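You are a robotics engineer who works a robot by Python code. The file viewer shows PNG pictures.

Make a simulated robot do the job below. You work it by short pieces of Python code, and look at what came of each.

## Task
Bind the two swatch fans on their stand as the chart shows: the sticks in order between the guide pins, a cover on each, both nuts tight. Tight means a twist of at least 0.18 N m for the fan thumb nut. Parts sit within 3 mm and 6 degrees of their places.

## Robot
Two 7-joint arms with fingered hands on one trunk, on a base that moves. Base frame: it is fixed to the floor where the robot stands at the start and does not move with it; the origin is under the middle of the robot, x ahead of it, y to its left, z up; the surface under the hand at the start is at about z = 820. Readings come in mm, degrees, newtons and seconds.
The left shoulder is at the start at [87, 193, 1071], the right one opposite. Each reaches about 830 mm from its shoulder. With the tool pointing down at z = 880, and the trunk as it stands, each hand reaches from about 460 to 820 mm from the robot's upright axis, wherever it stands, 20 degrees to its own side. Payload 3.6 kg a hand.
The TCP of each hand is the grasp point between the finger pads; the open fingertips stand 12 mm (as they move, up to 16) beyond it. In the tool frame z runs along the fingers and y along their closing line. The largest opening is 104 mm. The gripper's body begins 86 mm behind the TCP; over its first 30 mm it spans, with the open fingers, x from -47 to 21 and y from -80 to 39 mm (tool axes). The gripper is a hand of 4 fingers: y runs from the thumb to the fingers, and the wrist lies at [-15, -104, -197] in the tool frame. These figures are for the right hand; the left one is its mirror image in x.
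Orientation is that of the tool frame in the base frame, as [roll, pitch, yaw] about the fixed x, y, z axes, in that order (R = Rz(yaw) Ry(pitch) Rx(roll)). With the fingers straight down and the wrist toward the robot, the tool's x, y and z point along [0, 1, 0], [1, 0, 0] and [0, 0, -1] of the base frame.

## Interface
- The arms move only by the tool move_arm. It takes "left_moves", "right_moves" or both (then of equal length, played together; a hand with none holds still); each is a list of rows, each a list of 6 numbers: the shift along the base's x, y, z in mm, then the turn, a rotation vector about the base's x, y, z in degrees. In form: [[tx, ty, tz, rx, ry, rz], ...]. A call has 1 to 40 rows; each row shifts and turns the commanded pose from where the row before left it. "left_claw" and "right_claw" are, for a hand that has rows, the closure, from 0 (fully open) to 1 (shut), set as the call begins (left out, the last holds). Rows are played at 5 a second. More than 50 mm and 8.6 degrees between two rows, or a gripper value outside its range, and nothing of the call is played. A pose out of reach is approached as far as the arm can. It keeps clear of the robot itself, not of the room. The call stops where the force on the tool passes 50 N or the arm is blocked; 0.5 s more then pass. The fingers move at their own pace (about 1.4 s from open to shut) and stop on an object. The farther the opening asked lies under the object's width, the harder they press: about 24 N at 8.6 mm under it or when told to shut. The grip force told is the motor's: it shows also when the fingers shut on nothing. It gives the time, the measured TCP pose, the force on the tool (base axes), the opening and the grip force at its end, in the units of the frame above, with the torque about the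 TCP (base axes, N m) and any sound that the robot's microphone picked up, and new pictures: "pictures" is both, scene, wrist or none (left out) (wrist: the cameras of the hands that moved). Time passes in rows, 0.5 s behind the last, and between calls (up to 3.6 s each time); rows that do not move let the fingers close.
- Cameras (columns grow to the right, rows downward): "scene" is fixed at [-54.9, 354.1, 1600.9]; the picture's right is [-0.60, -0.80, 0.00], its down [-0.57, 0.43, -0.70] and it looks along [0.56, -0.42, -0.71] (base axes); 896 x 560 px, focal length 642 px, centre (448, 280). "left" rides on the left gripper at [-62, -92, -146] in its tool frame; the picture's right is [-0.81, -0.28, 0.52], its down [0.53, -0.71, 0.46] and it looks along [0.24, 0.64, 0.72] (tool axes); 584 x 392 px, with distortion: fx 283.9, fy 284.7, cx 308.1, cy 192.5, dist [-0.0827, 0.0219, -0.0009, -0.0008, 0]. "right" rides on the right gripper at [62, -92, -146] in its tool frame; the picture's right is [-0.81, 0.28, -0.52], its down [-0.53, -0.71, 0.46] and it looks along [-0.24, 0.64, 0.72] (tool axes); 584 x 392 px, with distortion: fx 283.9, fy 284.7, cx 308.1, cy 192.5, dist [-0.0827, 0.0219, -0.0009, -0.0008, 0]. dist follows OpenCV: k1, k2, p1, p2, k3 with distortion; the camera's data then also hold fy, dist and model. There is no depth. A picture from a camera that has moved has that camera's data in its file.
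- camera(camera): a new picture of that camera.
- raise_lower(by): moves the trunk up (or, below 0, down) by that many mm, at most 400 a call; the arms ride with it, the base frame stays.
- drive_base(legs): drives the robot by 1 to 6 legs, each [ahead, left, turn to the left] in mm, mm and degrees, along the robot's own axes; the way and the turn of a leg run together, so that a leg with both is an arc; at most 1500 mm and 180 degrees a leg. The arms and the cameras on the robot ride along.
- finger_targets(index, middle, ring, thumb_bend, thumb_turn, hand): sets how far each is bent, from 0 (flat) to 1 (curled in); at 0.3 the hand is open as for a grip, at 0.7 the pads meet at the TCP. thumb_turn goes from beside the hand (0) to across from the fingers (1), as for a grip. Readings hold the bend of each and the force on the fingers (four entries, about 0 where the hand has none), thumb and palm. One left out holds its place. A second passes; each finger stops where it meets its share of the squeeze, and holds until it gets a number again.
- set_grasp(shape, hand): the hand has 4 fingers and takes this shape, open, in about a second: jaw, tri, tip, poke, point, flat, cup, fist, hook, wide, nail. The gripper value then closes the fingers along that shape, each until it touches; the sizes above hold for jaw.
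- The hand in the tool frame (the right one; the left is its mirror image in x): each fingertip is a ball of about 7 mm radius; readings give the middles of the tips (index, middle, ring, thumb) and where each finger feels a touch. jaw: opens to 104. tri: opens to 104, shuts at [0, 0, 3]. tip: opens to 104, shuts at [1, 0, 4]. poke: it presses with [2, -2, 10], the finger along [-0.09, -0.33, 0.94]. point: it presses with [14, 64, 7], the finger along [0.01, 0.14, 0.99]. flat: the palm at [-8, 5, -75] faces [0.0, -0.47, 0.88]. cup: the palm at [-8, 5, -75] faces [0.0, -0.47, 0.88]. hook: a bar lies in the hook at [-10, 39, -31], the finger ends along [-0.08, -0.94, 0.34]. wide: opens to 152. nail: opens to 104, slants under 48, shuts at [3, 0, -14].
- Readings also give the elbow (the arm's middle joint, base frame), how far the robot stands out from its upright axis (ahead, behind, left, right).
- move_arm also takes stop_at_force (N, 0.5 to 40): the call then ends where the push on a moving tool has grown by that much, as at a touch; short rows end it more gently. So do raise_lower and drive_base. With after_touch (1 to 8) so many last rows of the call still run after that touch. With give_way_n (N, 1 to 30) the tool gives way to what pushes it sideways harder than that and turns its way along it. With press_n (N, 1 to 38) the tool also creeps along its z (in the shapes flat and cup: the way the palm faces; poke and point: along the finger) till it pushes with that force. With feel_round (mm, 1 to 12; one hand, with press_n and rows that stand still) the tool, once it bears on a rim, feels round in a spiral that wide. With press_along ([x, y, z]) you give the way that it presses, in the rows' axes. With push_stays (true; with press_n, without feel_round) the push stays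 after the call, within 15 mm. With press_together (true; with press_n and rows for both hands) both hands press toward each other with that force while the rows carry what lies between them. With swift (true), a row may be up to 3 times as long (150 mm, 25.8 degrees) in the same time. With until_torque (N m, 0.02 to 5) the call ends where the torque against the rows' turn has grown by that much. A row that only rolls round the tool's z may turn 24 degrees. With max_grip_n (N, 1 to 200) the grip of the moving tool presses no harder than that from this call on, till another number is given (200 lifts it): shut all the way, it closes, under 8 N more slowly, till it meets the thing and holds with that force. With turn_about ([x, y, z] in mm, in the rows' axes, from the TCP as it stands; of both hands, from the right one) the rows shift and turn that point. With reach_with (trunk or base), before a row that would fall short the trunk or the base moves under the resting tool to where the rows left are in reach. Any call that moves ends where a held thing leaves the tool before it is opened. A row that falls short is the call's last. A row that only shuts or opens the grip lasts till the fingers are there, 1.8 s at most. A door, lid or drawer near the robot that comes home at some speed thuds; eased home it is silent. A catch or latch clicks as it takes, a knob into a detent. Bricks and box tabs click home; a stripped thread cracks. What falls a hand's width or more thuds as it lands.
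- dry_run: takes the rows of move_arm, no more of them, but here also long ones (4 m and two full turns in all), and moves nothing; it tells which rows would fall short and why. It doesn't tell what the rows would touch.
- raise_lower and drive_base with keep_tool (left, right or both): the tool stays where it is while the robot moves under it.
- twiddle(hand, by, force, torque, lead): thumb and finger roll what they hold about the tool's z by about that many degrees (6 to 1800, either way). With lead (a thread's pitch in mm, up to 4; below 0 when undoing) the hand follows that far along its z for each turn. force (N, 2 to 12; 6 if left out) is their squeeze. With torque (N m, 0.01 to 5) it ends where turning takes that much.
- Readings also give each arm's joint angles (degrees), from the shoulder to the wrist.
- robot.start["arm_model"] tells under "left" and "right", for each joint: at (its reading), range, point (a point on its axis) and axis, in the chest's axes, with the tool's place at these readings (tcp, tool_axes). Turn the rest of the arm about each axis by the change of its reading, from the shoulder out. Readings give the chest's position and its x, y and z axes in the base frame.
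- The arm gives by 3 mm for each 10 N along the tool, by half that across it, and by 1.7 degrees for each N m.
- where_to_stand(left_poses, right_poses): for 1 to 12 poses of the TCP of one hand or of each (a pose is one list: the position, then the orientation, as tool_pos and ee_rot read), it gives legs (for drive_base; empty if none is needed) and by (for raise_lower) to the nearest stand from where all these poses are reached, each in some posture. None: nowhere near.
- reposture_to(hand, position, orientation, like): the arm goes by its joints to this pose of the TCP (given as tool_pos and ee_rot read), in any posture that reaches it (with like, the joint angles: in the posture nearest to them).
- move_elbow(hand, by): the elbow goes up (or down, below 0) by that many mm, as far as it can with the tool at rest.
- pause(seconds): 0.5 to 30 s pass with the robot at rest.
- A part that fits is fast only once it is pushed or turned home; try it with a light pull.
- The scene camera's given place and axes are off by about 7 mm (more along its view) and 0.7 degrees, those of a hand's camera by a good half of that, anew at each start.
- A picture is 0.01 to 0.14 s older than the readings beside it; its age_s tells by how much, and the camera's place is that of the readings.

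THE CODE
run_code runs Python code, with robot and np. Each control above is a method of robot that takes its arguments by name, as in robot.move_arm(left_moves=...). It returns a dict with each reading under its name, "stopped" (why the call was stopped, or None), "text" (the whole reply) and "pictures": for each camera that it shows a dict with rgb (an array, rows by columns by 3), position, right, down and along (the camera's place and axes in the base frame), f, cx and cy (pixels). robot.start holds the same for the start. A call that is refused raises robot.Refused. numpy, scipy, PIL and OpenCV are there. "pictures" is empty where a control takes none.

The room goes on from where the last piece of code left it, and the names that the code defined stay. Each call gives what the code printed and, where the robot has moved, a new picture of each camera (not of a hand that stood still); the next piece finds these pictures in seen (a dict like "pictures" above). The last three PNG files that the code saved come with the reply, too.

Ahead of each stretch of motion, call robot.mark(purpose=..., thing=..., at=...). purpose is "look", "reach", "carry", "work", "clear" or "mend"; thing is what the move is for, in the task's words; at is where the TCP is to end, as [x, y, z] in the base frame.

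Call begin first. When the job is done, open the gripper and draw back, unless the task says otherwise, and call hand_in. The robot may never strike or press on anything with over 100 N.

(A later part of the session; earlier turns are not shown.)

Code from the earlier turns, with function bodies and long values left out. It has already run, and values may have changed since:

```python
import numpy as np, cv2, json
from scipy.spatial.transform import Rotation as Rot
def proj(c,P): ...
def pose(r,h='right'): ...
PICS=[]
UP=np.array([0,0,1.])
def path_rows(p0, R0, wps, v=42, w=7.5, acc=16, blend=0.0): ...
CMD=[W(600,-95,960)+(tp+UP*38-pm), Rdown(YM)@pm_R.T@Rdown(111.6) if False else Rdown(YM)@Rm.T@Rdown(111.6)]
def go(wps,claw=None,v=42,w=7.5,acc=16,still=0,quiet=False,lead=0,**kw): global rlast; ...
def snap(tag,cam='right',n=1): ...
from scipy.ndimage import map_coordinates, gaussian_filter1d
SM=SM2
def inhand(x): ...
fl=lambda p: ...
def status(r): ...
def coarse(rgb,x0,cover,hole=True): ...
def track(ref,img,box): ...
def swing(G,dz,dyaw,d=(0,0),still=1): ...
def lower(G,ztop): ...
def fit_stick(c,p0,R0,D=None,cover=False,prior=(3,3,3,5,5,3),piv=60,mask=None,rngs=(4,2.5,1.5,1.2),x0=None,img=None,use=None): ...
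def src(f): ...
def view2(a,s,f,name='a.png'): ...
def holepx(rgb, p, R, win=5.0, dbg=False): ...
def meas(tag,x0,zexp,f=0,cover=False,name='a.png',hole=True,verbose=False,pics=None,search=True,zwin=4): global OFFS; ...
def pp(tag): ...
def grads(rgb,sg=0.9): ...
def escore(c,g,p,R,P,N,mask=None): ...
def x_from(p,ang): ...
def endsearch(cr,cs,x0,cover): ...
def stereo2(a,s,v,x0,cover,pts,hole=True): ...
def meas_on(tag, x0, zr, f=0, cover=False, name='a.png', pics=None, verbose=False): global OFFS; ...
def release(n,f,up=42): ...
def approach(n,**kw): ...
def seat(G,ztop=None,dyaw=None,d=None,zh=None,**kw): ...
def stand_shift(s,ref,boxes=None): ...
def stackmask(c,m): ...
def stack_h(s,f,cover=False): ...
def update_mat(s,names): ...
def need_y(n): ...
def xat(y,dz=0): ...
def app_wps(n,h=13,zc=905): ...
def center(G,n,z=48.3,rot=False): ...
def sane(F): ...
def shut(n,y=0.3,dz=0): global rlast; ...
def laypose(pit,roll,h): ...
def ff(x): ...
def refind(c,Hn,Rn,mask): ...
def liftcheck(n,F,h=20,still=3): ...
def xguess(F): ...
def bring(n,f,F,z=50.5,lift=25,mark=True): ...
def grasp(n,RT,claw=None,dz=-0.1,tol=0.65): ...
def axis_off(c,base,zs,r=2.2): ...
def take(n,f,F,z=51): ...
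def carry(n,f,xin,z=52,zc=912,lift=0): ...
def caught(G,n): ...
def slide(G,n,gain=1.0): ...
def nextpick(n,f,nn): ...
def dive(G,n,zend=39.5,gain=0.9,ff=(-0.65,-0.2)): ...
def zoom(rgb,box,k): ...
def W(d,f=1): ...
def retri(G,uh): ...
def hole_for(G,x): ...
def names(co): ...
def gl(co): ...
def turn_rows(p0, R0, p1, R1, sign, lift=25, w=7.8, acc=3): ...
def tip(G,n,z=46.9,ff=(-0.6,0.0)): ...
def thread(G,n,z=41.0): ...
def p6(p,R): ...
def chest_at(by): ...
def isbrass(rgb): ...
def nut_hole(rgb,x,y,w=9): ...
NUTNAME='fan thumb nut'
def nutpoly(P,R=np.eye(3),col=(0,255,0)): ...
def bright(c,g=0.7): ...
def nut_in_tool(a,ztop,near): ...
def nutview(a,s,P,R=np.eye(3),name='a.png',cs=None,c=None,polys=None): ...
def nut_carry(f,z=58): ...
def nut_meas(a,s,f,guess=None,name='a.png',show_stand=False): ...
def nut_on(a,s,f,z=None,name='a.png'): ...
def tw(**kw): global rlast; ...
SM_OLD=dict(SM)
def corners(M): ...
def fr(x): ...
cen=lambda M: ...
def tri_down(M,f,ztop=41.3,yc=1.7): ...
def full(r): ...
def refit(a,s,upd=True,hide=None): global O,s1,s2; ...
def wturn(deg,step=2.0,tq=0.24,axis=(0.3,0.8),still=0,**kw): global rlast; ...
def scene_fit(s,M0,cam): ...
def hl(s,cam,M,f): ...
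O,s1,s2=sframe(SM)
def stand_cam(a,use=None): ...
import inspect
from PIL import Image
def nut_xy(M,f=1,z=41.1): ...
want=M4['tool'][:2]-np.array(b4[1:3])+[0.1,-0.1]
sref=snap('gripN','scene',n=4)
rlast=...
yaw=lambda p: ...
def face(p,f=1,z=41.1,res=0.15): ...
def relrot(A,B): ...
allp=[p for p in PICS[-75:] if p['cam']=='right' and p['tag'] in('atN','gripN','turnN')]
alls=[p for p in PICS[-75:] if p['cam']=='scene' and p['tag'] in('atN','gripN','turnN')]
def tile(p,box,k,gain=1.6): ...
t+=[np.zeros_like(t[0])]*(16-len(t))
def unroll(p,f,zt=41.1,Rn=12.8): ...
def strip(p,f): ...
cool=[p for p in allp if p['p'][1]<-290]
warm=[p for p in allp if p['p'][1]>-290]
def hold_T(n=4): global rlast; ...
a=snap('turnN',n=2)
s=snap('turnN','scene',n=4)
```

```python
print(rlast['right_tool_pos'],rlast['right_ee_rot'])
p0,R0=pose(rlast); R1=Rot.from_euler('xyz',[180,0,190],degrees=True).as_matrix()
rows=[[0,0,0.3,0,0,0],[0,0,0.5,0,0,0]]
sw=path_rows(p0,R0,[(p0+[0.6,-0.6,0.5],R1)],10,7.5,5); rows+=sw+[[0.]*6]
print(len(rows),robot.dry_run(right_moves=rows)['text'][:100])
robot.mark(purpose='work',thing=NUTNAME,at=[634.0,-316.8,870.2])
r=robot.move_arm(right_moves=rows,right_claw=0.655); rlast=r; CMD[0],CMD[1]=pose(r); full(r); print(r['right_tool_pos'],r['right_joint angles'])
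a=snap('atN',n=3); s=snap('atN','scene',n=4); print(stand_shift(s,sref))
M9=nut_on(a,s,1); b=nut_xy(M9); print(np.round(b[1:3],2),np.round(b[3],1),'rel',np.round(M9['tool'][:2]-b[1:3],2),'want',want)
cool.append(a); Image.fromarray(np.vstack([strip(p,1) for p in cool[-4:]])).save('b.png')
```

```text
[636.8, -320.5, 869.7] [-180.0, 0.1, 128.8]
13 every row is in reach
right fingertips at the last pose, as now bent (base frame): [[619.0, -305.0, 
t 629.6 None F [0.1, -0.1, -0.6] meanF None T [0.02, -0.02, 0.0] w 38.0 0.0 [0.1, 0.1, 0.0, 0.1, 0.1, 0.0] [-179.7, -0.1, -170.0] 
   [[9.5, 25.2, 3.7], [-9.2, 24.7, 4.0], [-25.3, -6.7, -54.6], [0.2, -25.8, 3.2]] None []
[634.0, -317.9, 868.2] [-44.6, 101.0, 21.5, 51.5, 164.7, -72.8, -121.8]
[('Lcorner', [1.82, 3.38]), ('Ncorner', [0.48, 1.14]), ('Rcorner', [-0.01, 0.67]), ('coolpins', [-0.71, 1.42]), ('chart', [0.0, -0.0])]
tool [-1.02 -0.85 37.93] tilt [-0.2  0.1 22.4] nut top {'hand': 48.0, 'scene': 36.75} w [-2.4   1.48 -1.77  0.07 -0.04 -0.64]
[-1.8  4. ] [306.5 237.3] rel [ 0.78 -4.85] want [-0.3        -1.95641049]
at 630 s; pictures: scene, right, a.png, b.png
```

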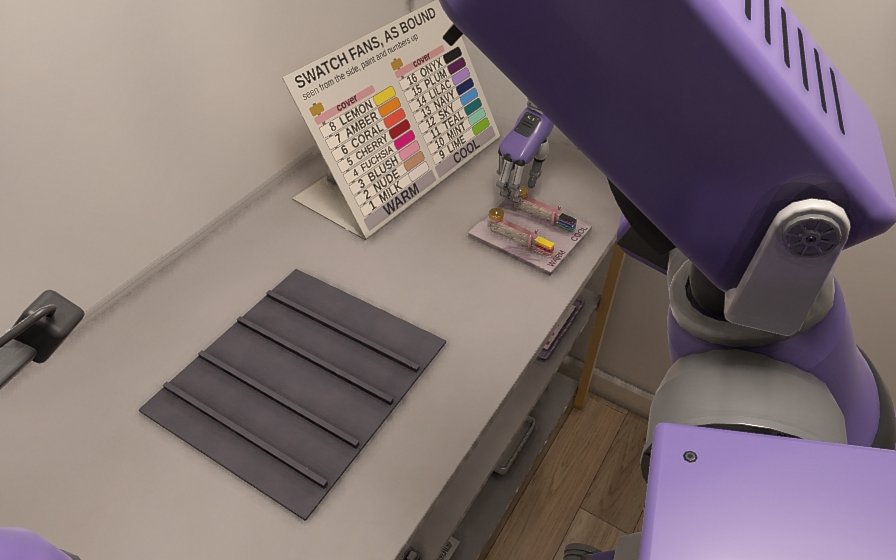

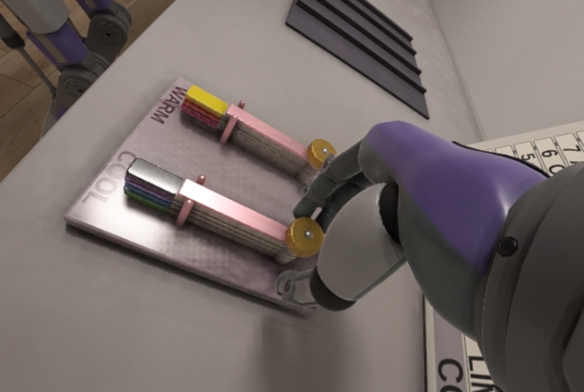

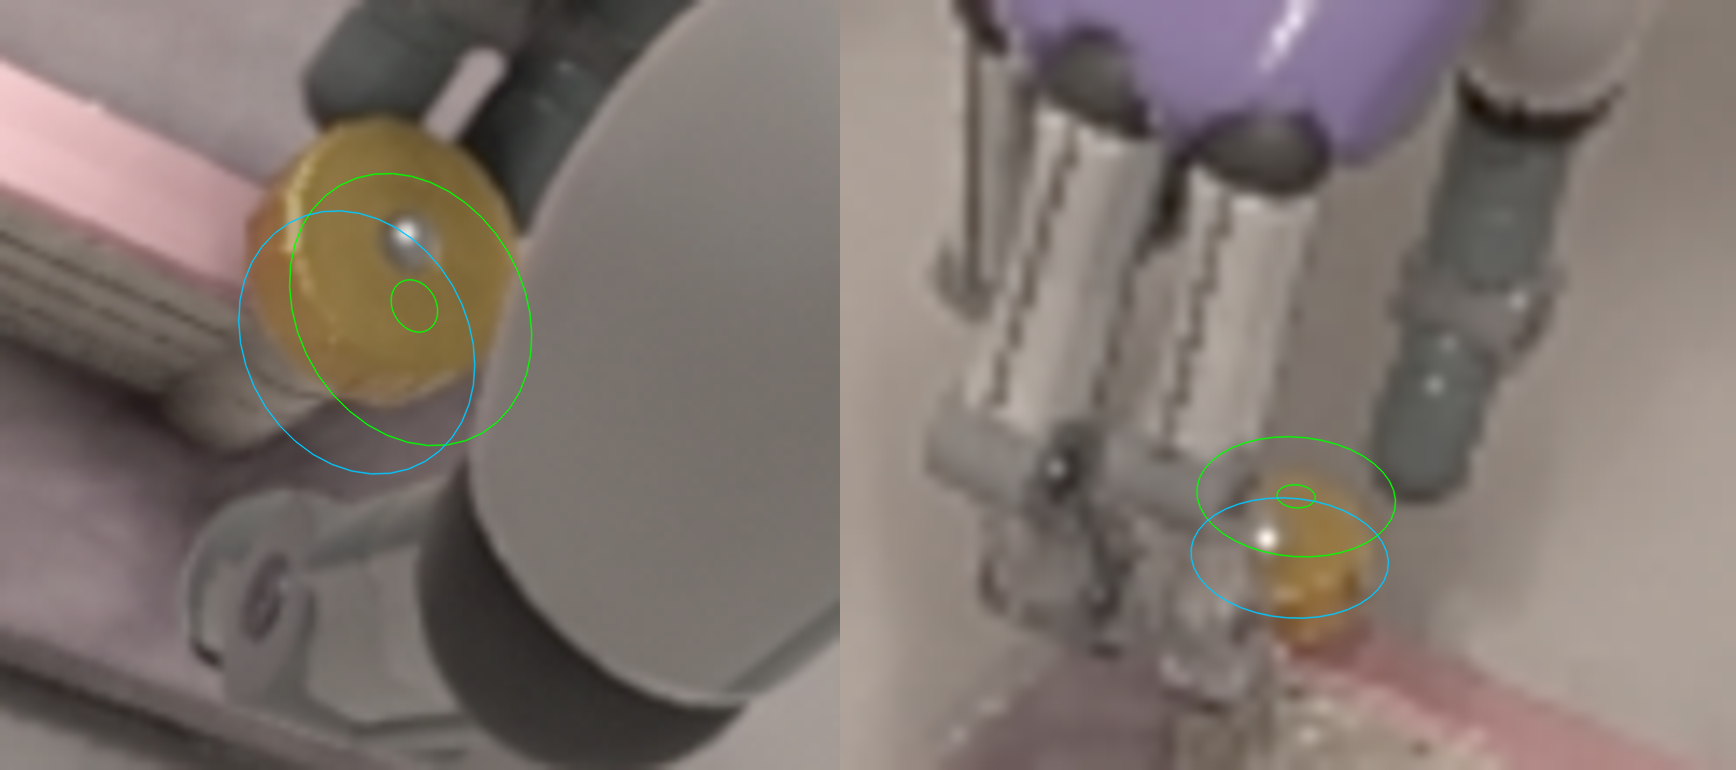

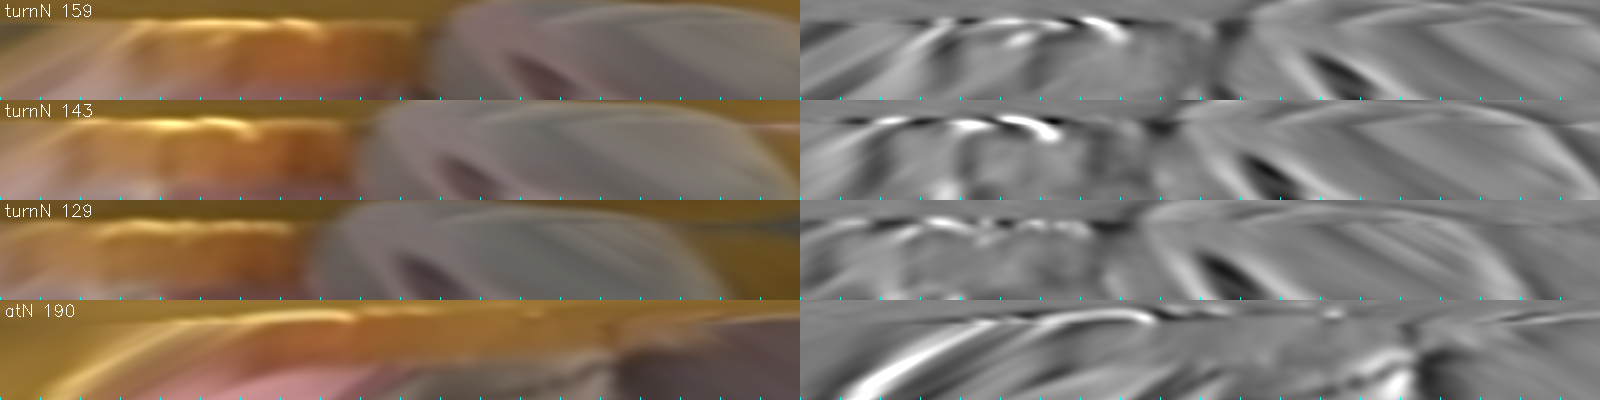

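```python
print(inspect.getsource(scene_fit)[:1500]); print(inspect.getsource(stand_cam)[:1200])
SM_B=dict(SM)
M_,vw,vs=refit(a,s); M_,vw,vs=refit(a,s)
print('moved since last model',np.round(cen(SM)-cen(SM_B),1),round(SM['yaw']-SM_B['yaw'],1),' from start',np.round(cen(SM)-cen(SM_OLD),1),round(SM['yaw']-SM_OLD['yaw'],1))
M9=nut_on(a,s,1); b=nut_xy(M9); print(np.round(b[1:3],2),np.round(b[3],1),'rel',np.round(M9['tool'][:2]-b[1:3],2),'want',want)
Image.fromarray(strip(a,1)).save('b.png')
```

```text
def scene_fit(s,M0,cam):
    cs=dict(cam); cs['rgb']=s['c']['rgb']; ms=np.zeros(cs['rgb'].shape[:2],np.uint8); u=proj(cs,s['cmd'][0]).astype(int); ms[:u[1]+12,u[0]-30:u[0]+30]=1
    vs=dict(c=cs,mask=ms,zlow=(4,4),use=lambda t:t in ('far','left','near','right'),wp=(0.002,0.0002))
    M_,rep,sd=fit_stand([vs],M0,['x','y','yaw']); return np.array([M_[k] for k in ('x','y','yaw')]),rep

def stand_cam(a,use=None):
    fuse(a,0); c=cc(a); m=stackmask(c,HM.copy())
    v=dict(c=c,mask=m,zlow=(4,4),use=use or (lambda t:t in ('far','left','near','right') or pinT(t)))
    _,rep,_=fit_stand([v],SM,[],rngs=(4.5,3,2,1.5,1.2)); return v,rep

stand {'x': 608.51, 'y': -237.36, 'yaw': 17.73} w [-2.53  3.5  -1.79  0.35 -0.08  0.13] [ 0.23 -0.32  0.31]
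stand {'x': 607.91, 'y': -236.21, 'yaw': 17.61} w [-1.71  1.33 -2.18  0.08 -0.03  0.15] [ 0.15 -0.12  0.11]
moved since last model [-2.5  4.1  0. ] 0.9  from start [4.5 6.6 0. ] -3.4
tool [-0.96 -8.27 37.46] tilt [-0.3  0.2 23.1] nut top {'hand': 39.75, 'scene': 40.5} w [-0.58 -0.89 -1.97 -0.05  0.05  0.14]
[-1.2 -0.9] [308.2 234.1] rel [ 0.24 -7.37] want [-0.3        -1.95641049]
at 630 s; pictures: a.png, b.png
```

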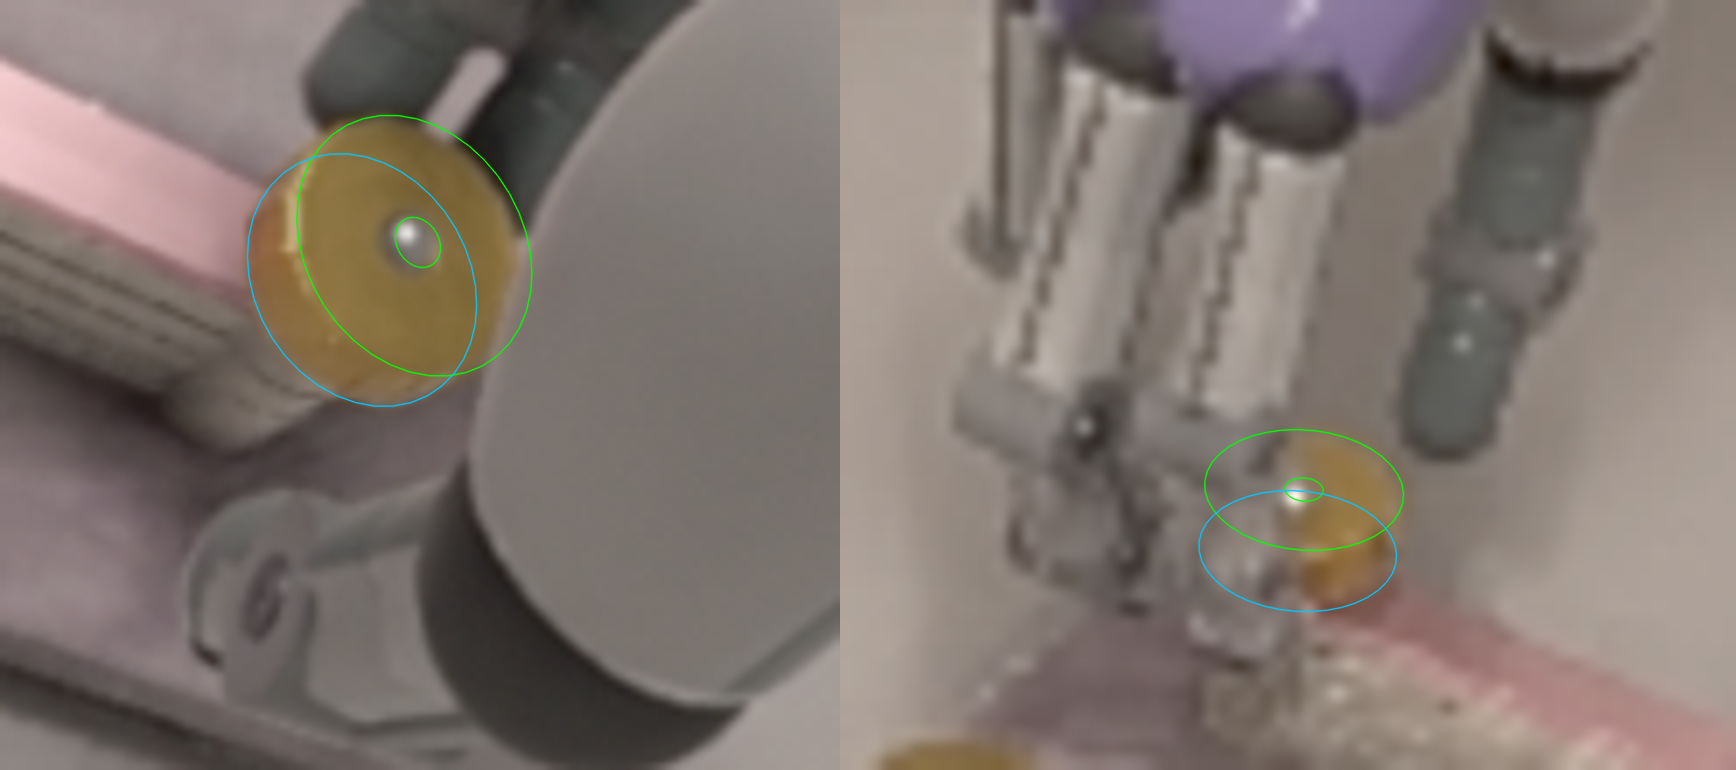

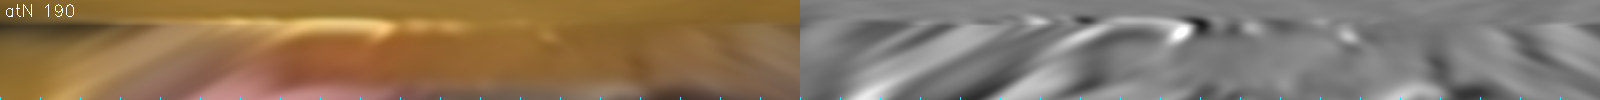

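```python
rel=M9['tool'][:2]-np.array(b[1:3]); d=np.array([-0.2,-1.7])-rel; dw=d[0]*s1+d[1]*s2+np.array([0,0,0.9]); print(np.round(dw,2))
CMD[0],CMD[1]=pose(rlast); pb=CMD[0].copy()
robot.mark(purpose='reach',thing=NUTNAME,at=fl(pb+dw))
r=robot.move_arm(right_moves=[[*map(float,dw*0.55),0,0,0],[*map(float,dw*0.45),0,0,0],[0.]*6]); rlast=r; CMD[0]=pb+dw; status(r); print(r['right_tool_pos'])
a=snap('atN',n=3); s=snap('atN','scene',n=4); refit(a,s); M10=nut_on(a,s,1); b=nut_xy(M10); print(np.round(b[1:3],2),np.round(b[3],1),'rel',np.round(M10['tool'][:2]-b[1:3],2))
cool2=[a]; Image.fromarray(strip(a,1)).save('b.png')
```

```text
[-2.13  5.27  0.9 ]
t 630.3 None q [-43.0, 99.3, 23.7, 53.9, 160.5, -72.0, -119.1] F [0.7, -0.5, 0.1] w 37.8 [0.1, 0.1, 0.0, 0.1, 0.0, 0.0] err [0.8 0.4 0.6]
[632.7, -312.2, 869.7]
stand {'x': 607.33, 'y': -235.34, 'yaw': 17.67} w [-0.98 -0.08  1.39 -0.11  0.03  0.09] [ 0.09  0.01 -0.03]
tool [-1.1  -2.77 38.3 ] tilt [-0.3  0.2 23.2] nut top {'hand': 38.75, 'scene': 41.5} w [-0.75  0.43 -2.23 -0.02  0.11  0.21]
[-1.3 -1.1] [306.  242.2] rel [ 0.2  -1.67]
at 630 s; pictures: scene, right, a.png, b.png
```

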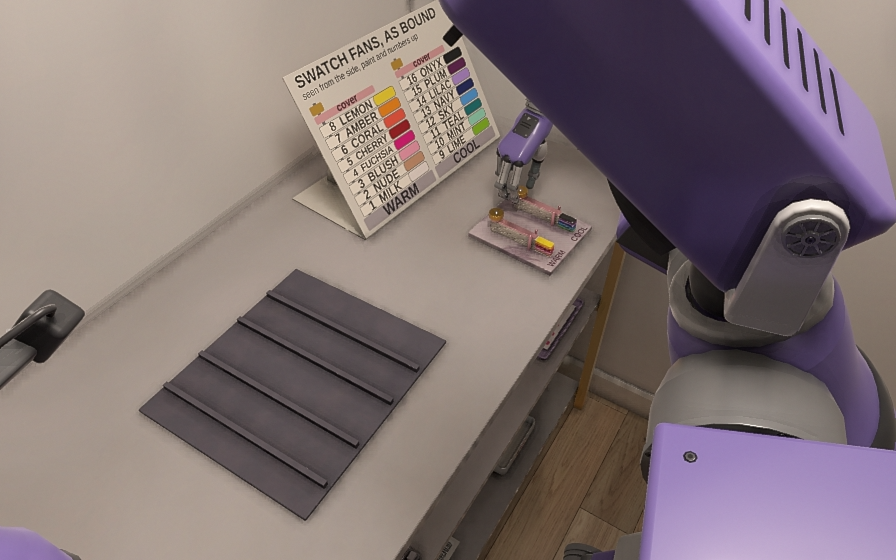

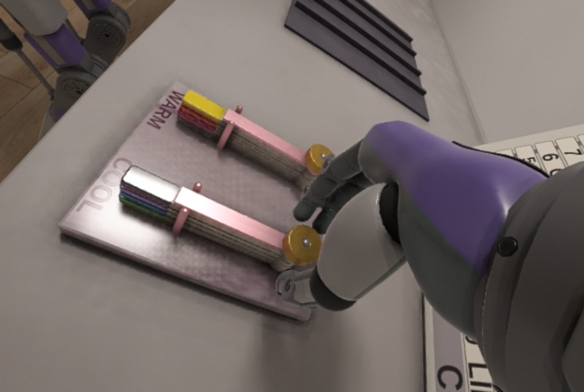

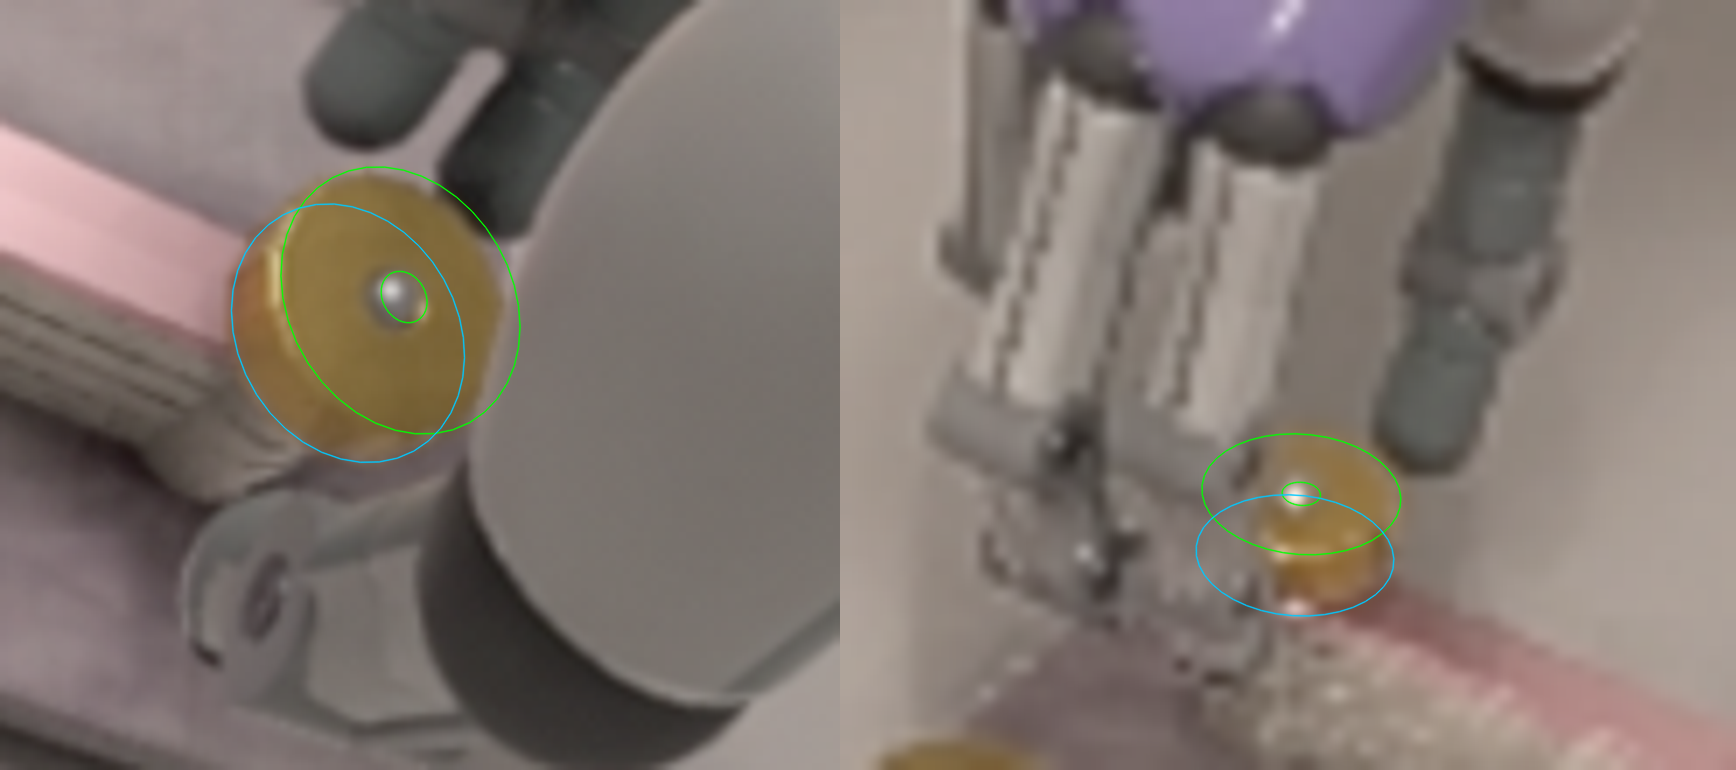

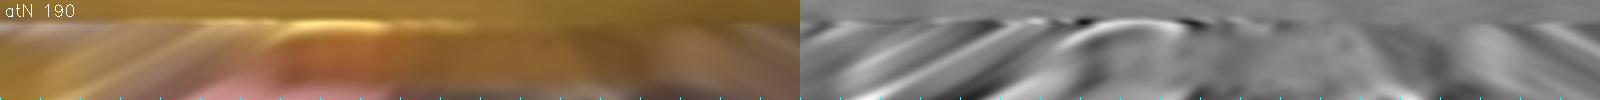

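```python
robot.mark(purpose='work',thing=NUTNAME,at=fl(CMD[0]))
sref=s
r=robot.move_arm(right_moves=[[0.]*6]*4,right_claw=1.0,max_grip_n=21); rlast=r; full(r); CMD[0],CMD[1]=pose(r)
TT=[]
if np.linalg.norm(r['right_ft_force'][:2])<7 and r['right_width']>14:
    r=wturn(27,step=3,tq=0.28,axis=(0.0,0.9),press_n=5); TT.append(r['right_wrist_torque'][2]); cool2.append(snap('turnN'))
    if r['stopped'] is None and np.linalg.norm(r['right_ft_force'][:2])<6.5:
        r=wturn(18,step=3,tq=max(0.05,0.30-TT[-1]),axis=(0.5,0.8),press_n=5); TT.append(r['right_wrist_torque'][2]); cool2.append(snap('turnN'))
print(TT,r['right_tool_pos'])
a=cool2[-1]; s=snap('turnN','scene',n=2)
print(stand_shift(s,sref)); M11=nut_on(a,s,1)
Image.fromarray(np.vstack([strip(p,1) for p in cool2])).save('b.png')
```

```text
t 632.5 None F [-0.7, 1.4, 0.2] meanF [0.0, 0.74, -0.04] T [0.06, -0.01, 0.0] w 18.4 14.7 [8.3, 5.2, 0.0, 0.0, 12.2, 0.0] [-179.7, -0.1, -170.0] 
   [[8.9, 17.3, 3.6], [-8.6, 14.5, 2.8], [-25.2, -6.3, -62.8], [-0.6, -16.3, 3.1]] [[6.9, 12.0, 4.2], [-7.3, 11.5, 3.1], None, [1.4, -10.7, 2.4]] []
t 635.7 None F [4.3, -1.3, 3.3] meanF None T [0.06, 0.01, 0.21] w 15.9 21.2 [17.9, 10.0, 0.1, 0.1, 23.3, 0.0] [-179.7, 0.2, 163.5] 
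   [[9.8, 16.0, 3.9], [-8.9, 12.3, 3.0], [-25.6, -3.5, -65.8], [-3.3, -15.7, 1.8]] [[6.6, 11.9, 4.1], [-4.5, 11.4, 3.0], None, [0.1, -11.3, 2.4]] []
   turned -26.5 [-30.6, 79.8, 36.1, 70.5, 130.4, -58.7, -82.6]
t 637.3 None F [4.9, -3.2, 6.8] meanF None T [0.03, 0.03, 0.28] w 15.7 21.3 [17.7, 8.1, 0.1, 0.0, 24.1, 0.1] [-179.9, -0.2, 145.7] 
   [[9.8, 16.0, 3.9], [-8.9, 12.3, 3.0], [-25.6, -3.5, -65.8], [-0.5, -14.8, 1.0]] [[7.3, 13.2, 4.3], [-5.0, 10.7, 2.2], None, [0.8, -10.9, 1.8]] []
   turned -17.8 [-36.7, 73.0, 45.8, 80.7, 117.2, -48.3, -59.1]
[0.21, 0.28] [633.9, -314.3, 867.7]
[('Lcorner', [0.0, -0.02]), ('Ncorner', [-0.0, 0.0]), ('Rcorner', [-0.0, -0.04]), ('coolpins', [-0.01, 0.07]), ('chart', [0.0, -0.0])]
tool [-0.05 -3.78 36.72] tilt [  0.1   0.1 -21.1] nut top {'hand': 39.25, 'scene': 41.25} w [-1.34  0.61 -2.5   0.05 -0.12  0.17]
at 637 s; pictures: scene, right, a.png, b.png
```

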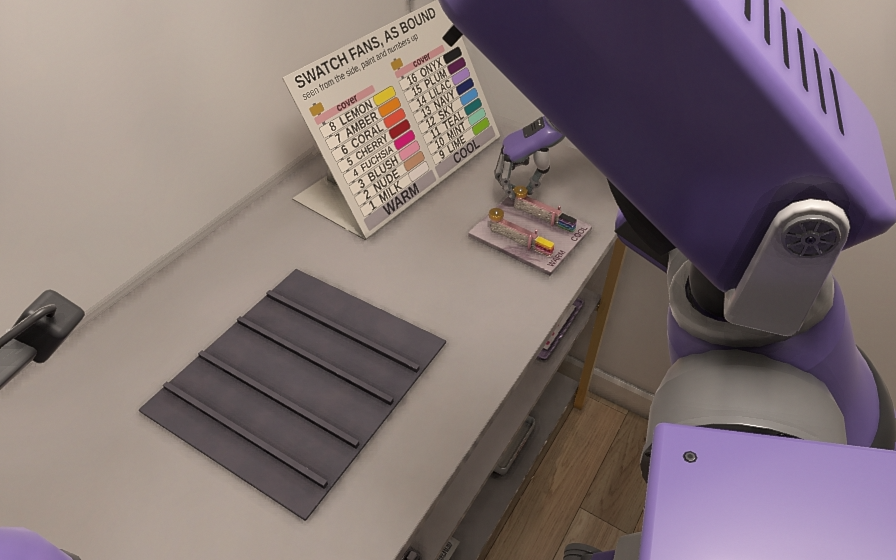

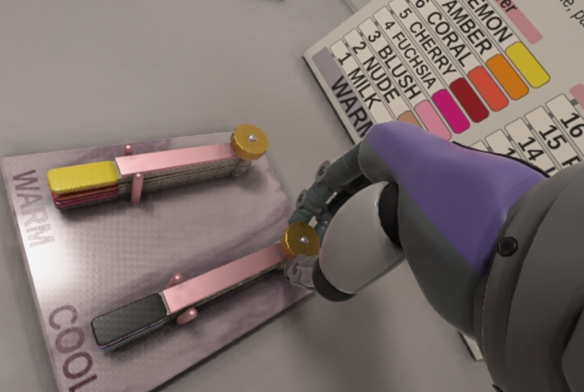

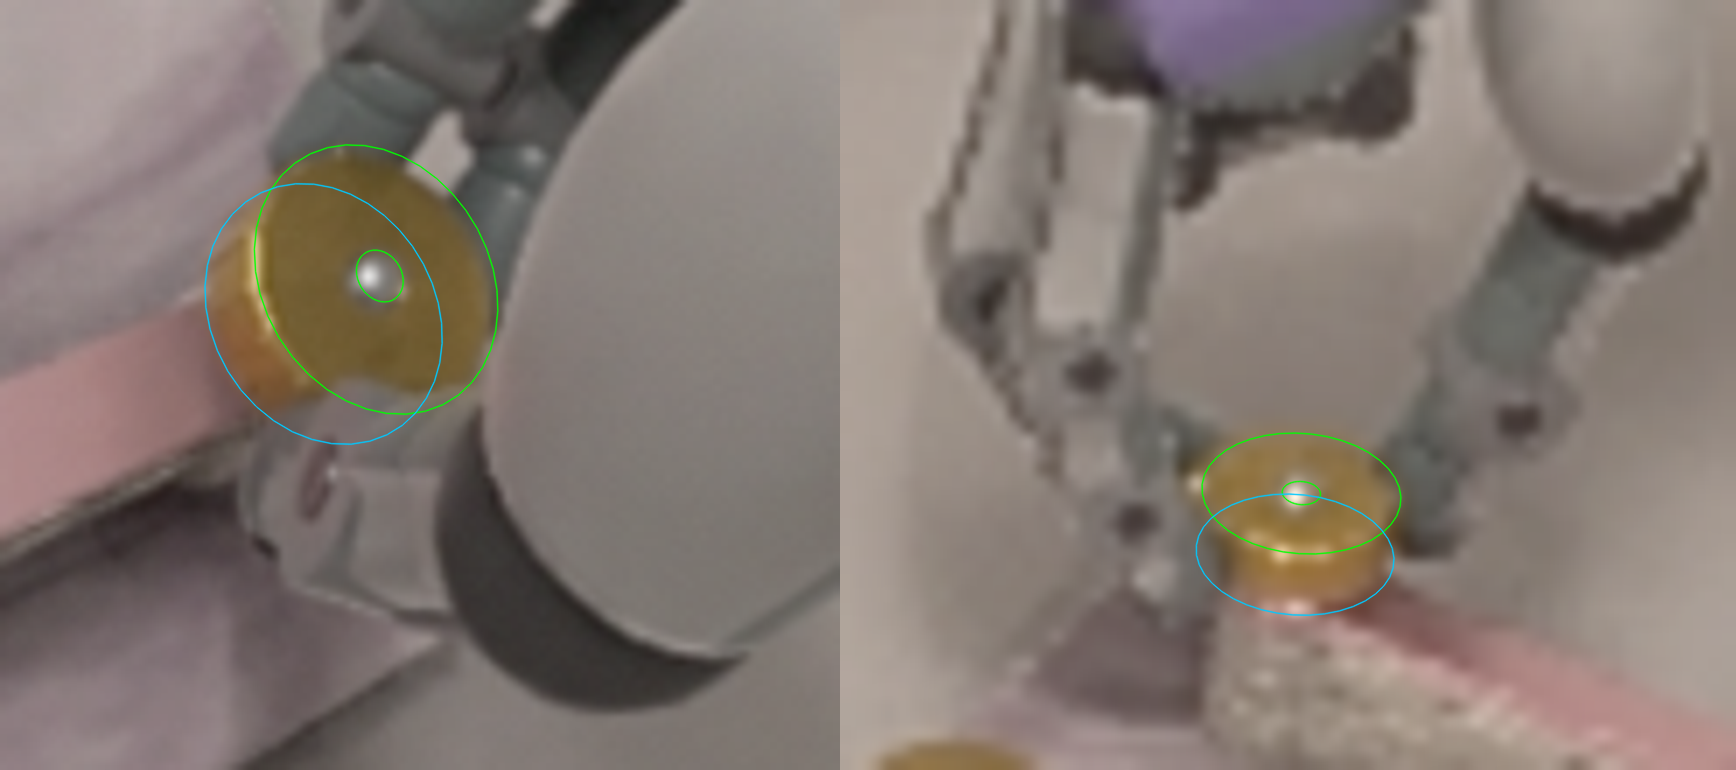

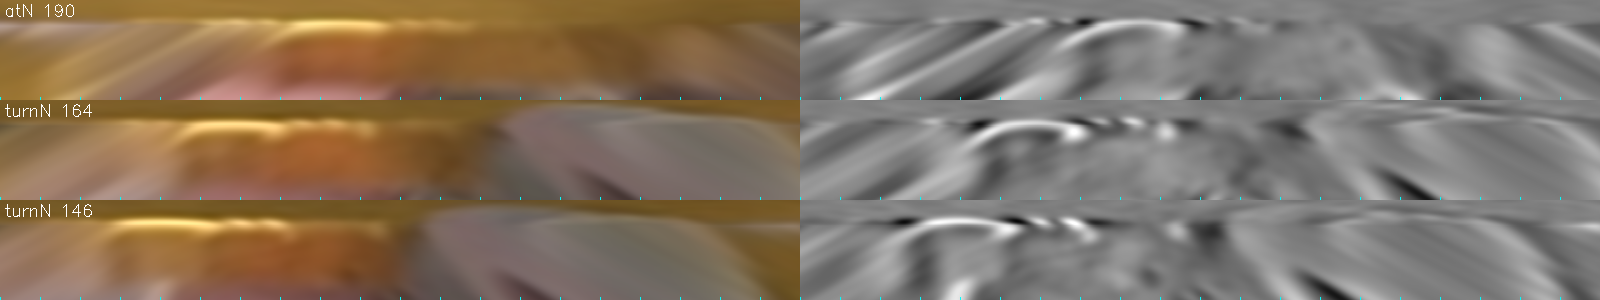

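```python
def relieve(k=0.33):
    global rlast
    F=np.array(rlast['right_ft_force']); d=np.clip(F[:2]*k,-2.6,2.6)
    r=robot.move_arm(right_moves=[[float(d[0]/2),float(d[1]/2),0,0,0,0]]*2); rlast=r; CMD[0],CMD[1]=pose(r); full(r); return r
r=relieve()
R1=Rot.from_euler('xyz',[180,0,188],degrees=True).as_matrix()
p0,R0=pose(rlast)
off=p0-W([0,0,0],1); off[2]=0       # reading minus model at the COOL post
pW=W([0,0,0],0)+off; pW[2]=897.0; print('offset',np.round(off,1),'over WARM',np.round(pW,1))
rows=[[0,0,0.2,0,0,0],[0,0,0.6,0,0,0],[0,0,1.5,0,0,0],[0,0,4,0,0,0],[0,0,8,0,0,0],[0,0,9,0,0,0],[0,0,5,0,0,0]]
robot.mark(purpose='clear',thing=NUTNAME,at=fl(p0+[0,0,28]))
r=robot.move_arm(right_moves=rows,right_claw=0.62); rlast=r; CMD[0],CMD[1]=pose(r); full(r); print(r['right_tool_pos'])
s=snap('offN','scene',n=3); print(stand_shift(s,sref))
rowsW=path_rows(CMD[0],CMD[1],[(pW,R1)],30,7.5,12)
print(robot.dry_run(right_moves=rowsW+[[0,0,-28,0,0,0]]+[[0,0,0,0,0,-8]]*6)['text'][:300])
```

```text
t 637.8 None F [2.3, -3.1, 4.0] meanF None T [0.02, 0.03, 0.23] w 15.7 21.3 [18.1, 6.6, 0.1, 0.0, 23.6, 0.0] [-179.6, 0.1, 145.5] 
   [[9.9, 15.8, 3.9], [-9.1, 12.1, 3.0], [-25.6, -3.5, -65.8], [0.2, -14.9, 2.8]] [[7.5, 13.0, 3.9], [-4.7, 10.2, 2.3], None, [2.0, -11.3, 1.6]] []
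offset [ 3.1 -3.9  0. ] over WARM [ 610.4 -239.2  897. ]
t 641.9 None F [0.0, 0.3, -0.1] meanF None T [0.0, 0.0, 0.01] w 39.8 0.1 [0.1, 0.1, 0.0, 0.1, 0.0, 0.0] [-179.7, 0.0, 145.2] 
   [[9.0, 26.6, 3.8], [-8.2, 26.3, 4.0], [-25.7, -6.7, -55.5], [1.7, -28.3, 2.4]] None []
[632.8, -313.8, 894.5]
[('Lcorner', [-0.04, 0.09]), ('Ncorner', [-0.0, 0.01]), ('Rcorner', [0.0, -0.01]), ('coolpins', [-0.05, 0.07]), ('chart', [0.0, -0.0])]
every row is in reach
right fingertips at the last pose, as now bent (base frame): [[621.0, -213.0, 864.0], [635.0, -224.0, 864.0], [626.0, -261.0, 924.0], [592.0, -260.0, 865.0]]
at 642 s; pictures: scene, right
```

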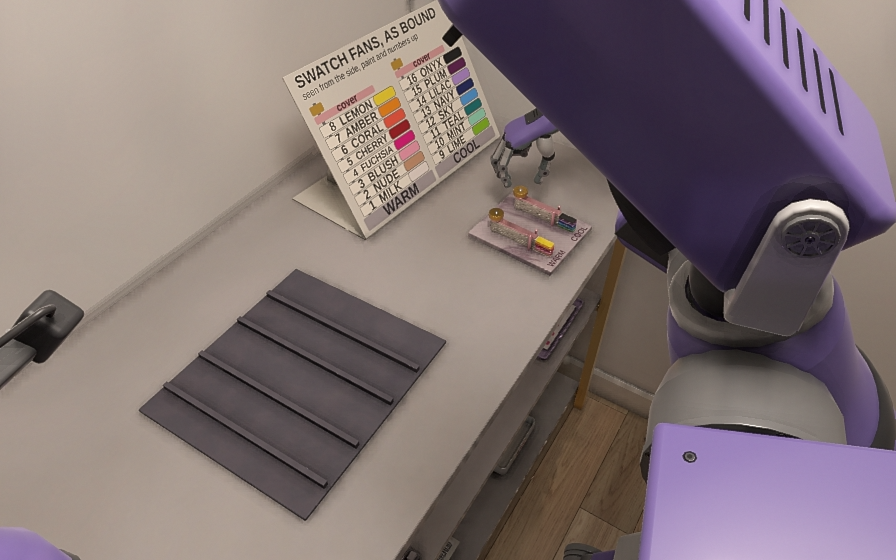

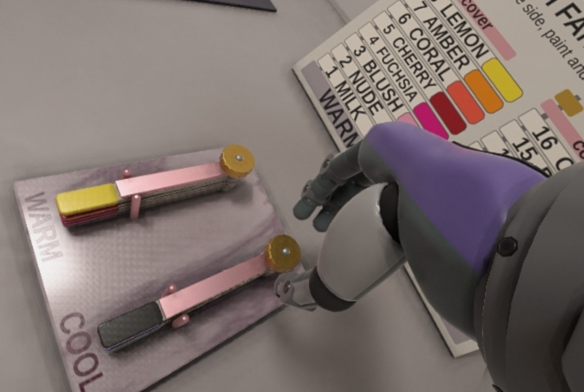

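```python
pW=np.array([609.6,-237.6,893.0])
robot.mark(purpose='reach',thing=NUTNAME,at=[609.6,-237.6,870.0])
r=go([((CMD[0]+pW)/2+[0,0,4],Rot.from_euler('xyz',[180,0,167],degrees=True).as_matrix()),(pW,R1)],v=24,acc=10,quiet=True); status(r)
a=snap('overW',n=3); s=snap('overW','scene',n=3); refit(a,s)
MW=nut_on(a,s,0); b=nut_xy(MW,0); print(np.round(b[1:3],2),np.round(b[3],1),'rel',np.round(MW['tool'][:2]-b[1:3],2),r['right_tool_pos'])
```

```text
t 643.8 None q [-29.6, 87.6, 33.5, 77.7, 133.0, -65.6, -92.5] F [0.1, -0.2, 1.3] w 39.8 [0.0, 0.1, 0.0, 0.0, 0.0, 0.1] err [ 1.3 -0.9 -1.8]
stand {'x': 607.2, 'y': -235.19, 'yaw': 17.25} w [-0.29 -0.76  0.3   0.11  0.29  0.2 ] [ 0.03  0.07 -0.13]
tool [ 0.18 -4.36 62.32] tilt [-0.2 -0.  21.3] nut top {'hand': 41.5, 'scene': 41.25} w [-0.49  0.12  0.19 -0.04  0.2   0.32]
[-0.3  1. ] [289.3 248.1] rel [ 0.48 -5.36] [610.9, -238.5, 891.2]
at 644 s; pictures: scene, right, a.png
```

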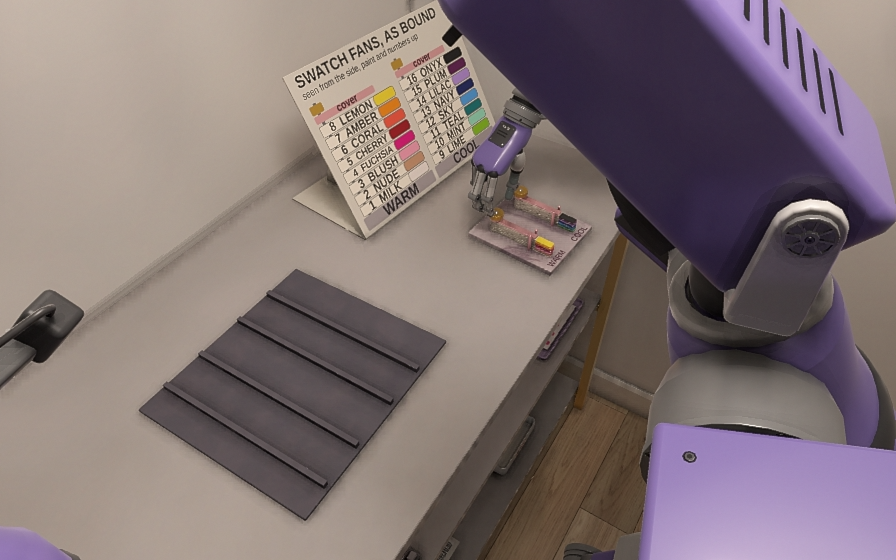

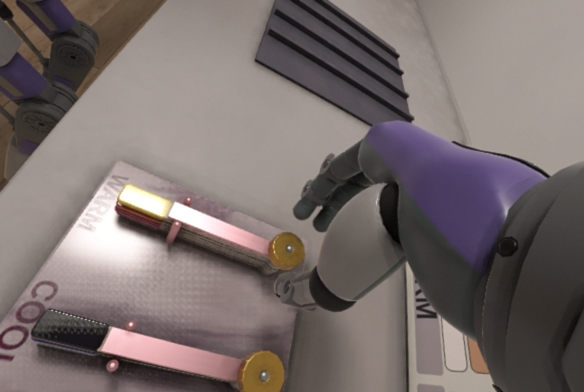

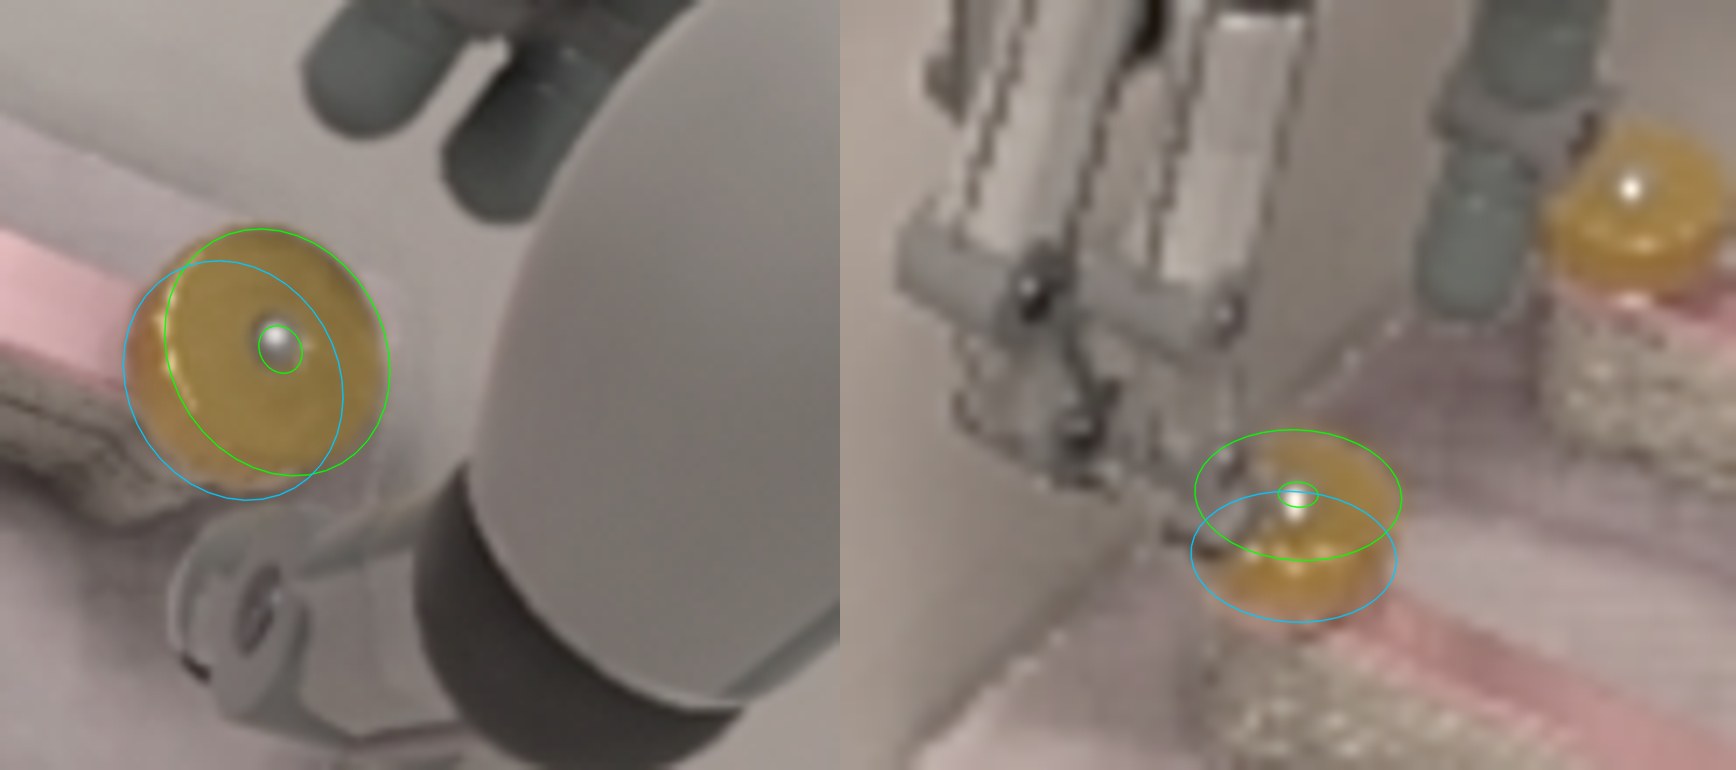

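```python
dw=0.0*s1+3.1*s2+np.array([0,0,-22.6])
r=go([(CMD[0]+dw*[0.95,0.95,0.45],CMD[1]),(CMD[0]+dw,CMD[1])],claw=0.645,v=7,acc=3.5,still=1,quiet=True); status(r); print(r['right_tool_pos'],r.get('right_touch'))
a=snap('atN',n=3); s=snap('atN','scene',n=3); MW=nut_on(a,s,0); b=nut_xy(MW,0); print(np.round(b[1:3],2),np.round(b[3],1),'rel',np.round(MW['tool'][:2]-b[1:3],2))
warm2=[a]
```

```text
t 645.4 None q [-32.9, 91.3, 28.8, 76.1, 140.5, -60.5, -98.0] F [0.2, 0.5, 0.2] w 37.2 [0.1, 0.0, 0.0, 0.0, 0.1, 0.0] err [ 2.   0.  -0.7]
[610.7, -234.6, 869.7] None
tool [ 1.51 -2.04 40.02] tilt [-0.1  0.1 20.9] nut top {'hand': 41.5, 'scene': 41.25} w [-0.24 -0.68  0.01 -0.16  0.22  0.19]
[0.6 0.5] [303.9 241.4] rel [ 0.91 -2.54]
at 645 s; pictures: scene, right, a.png
```

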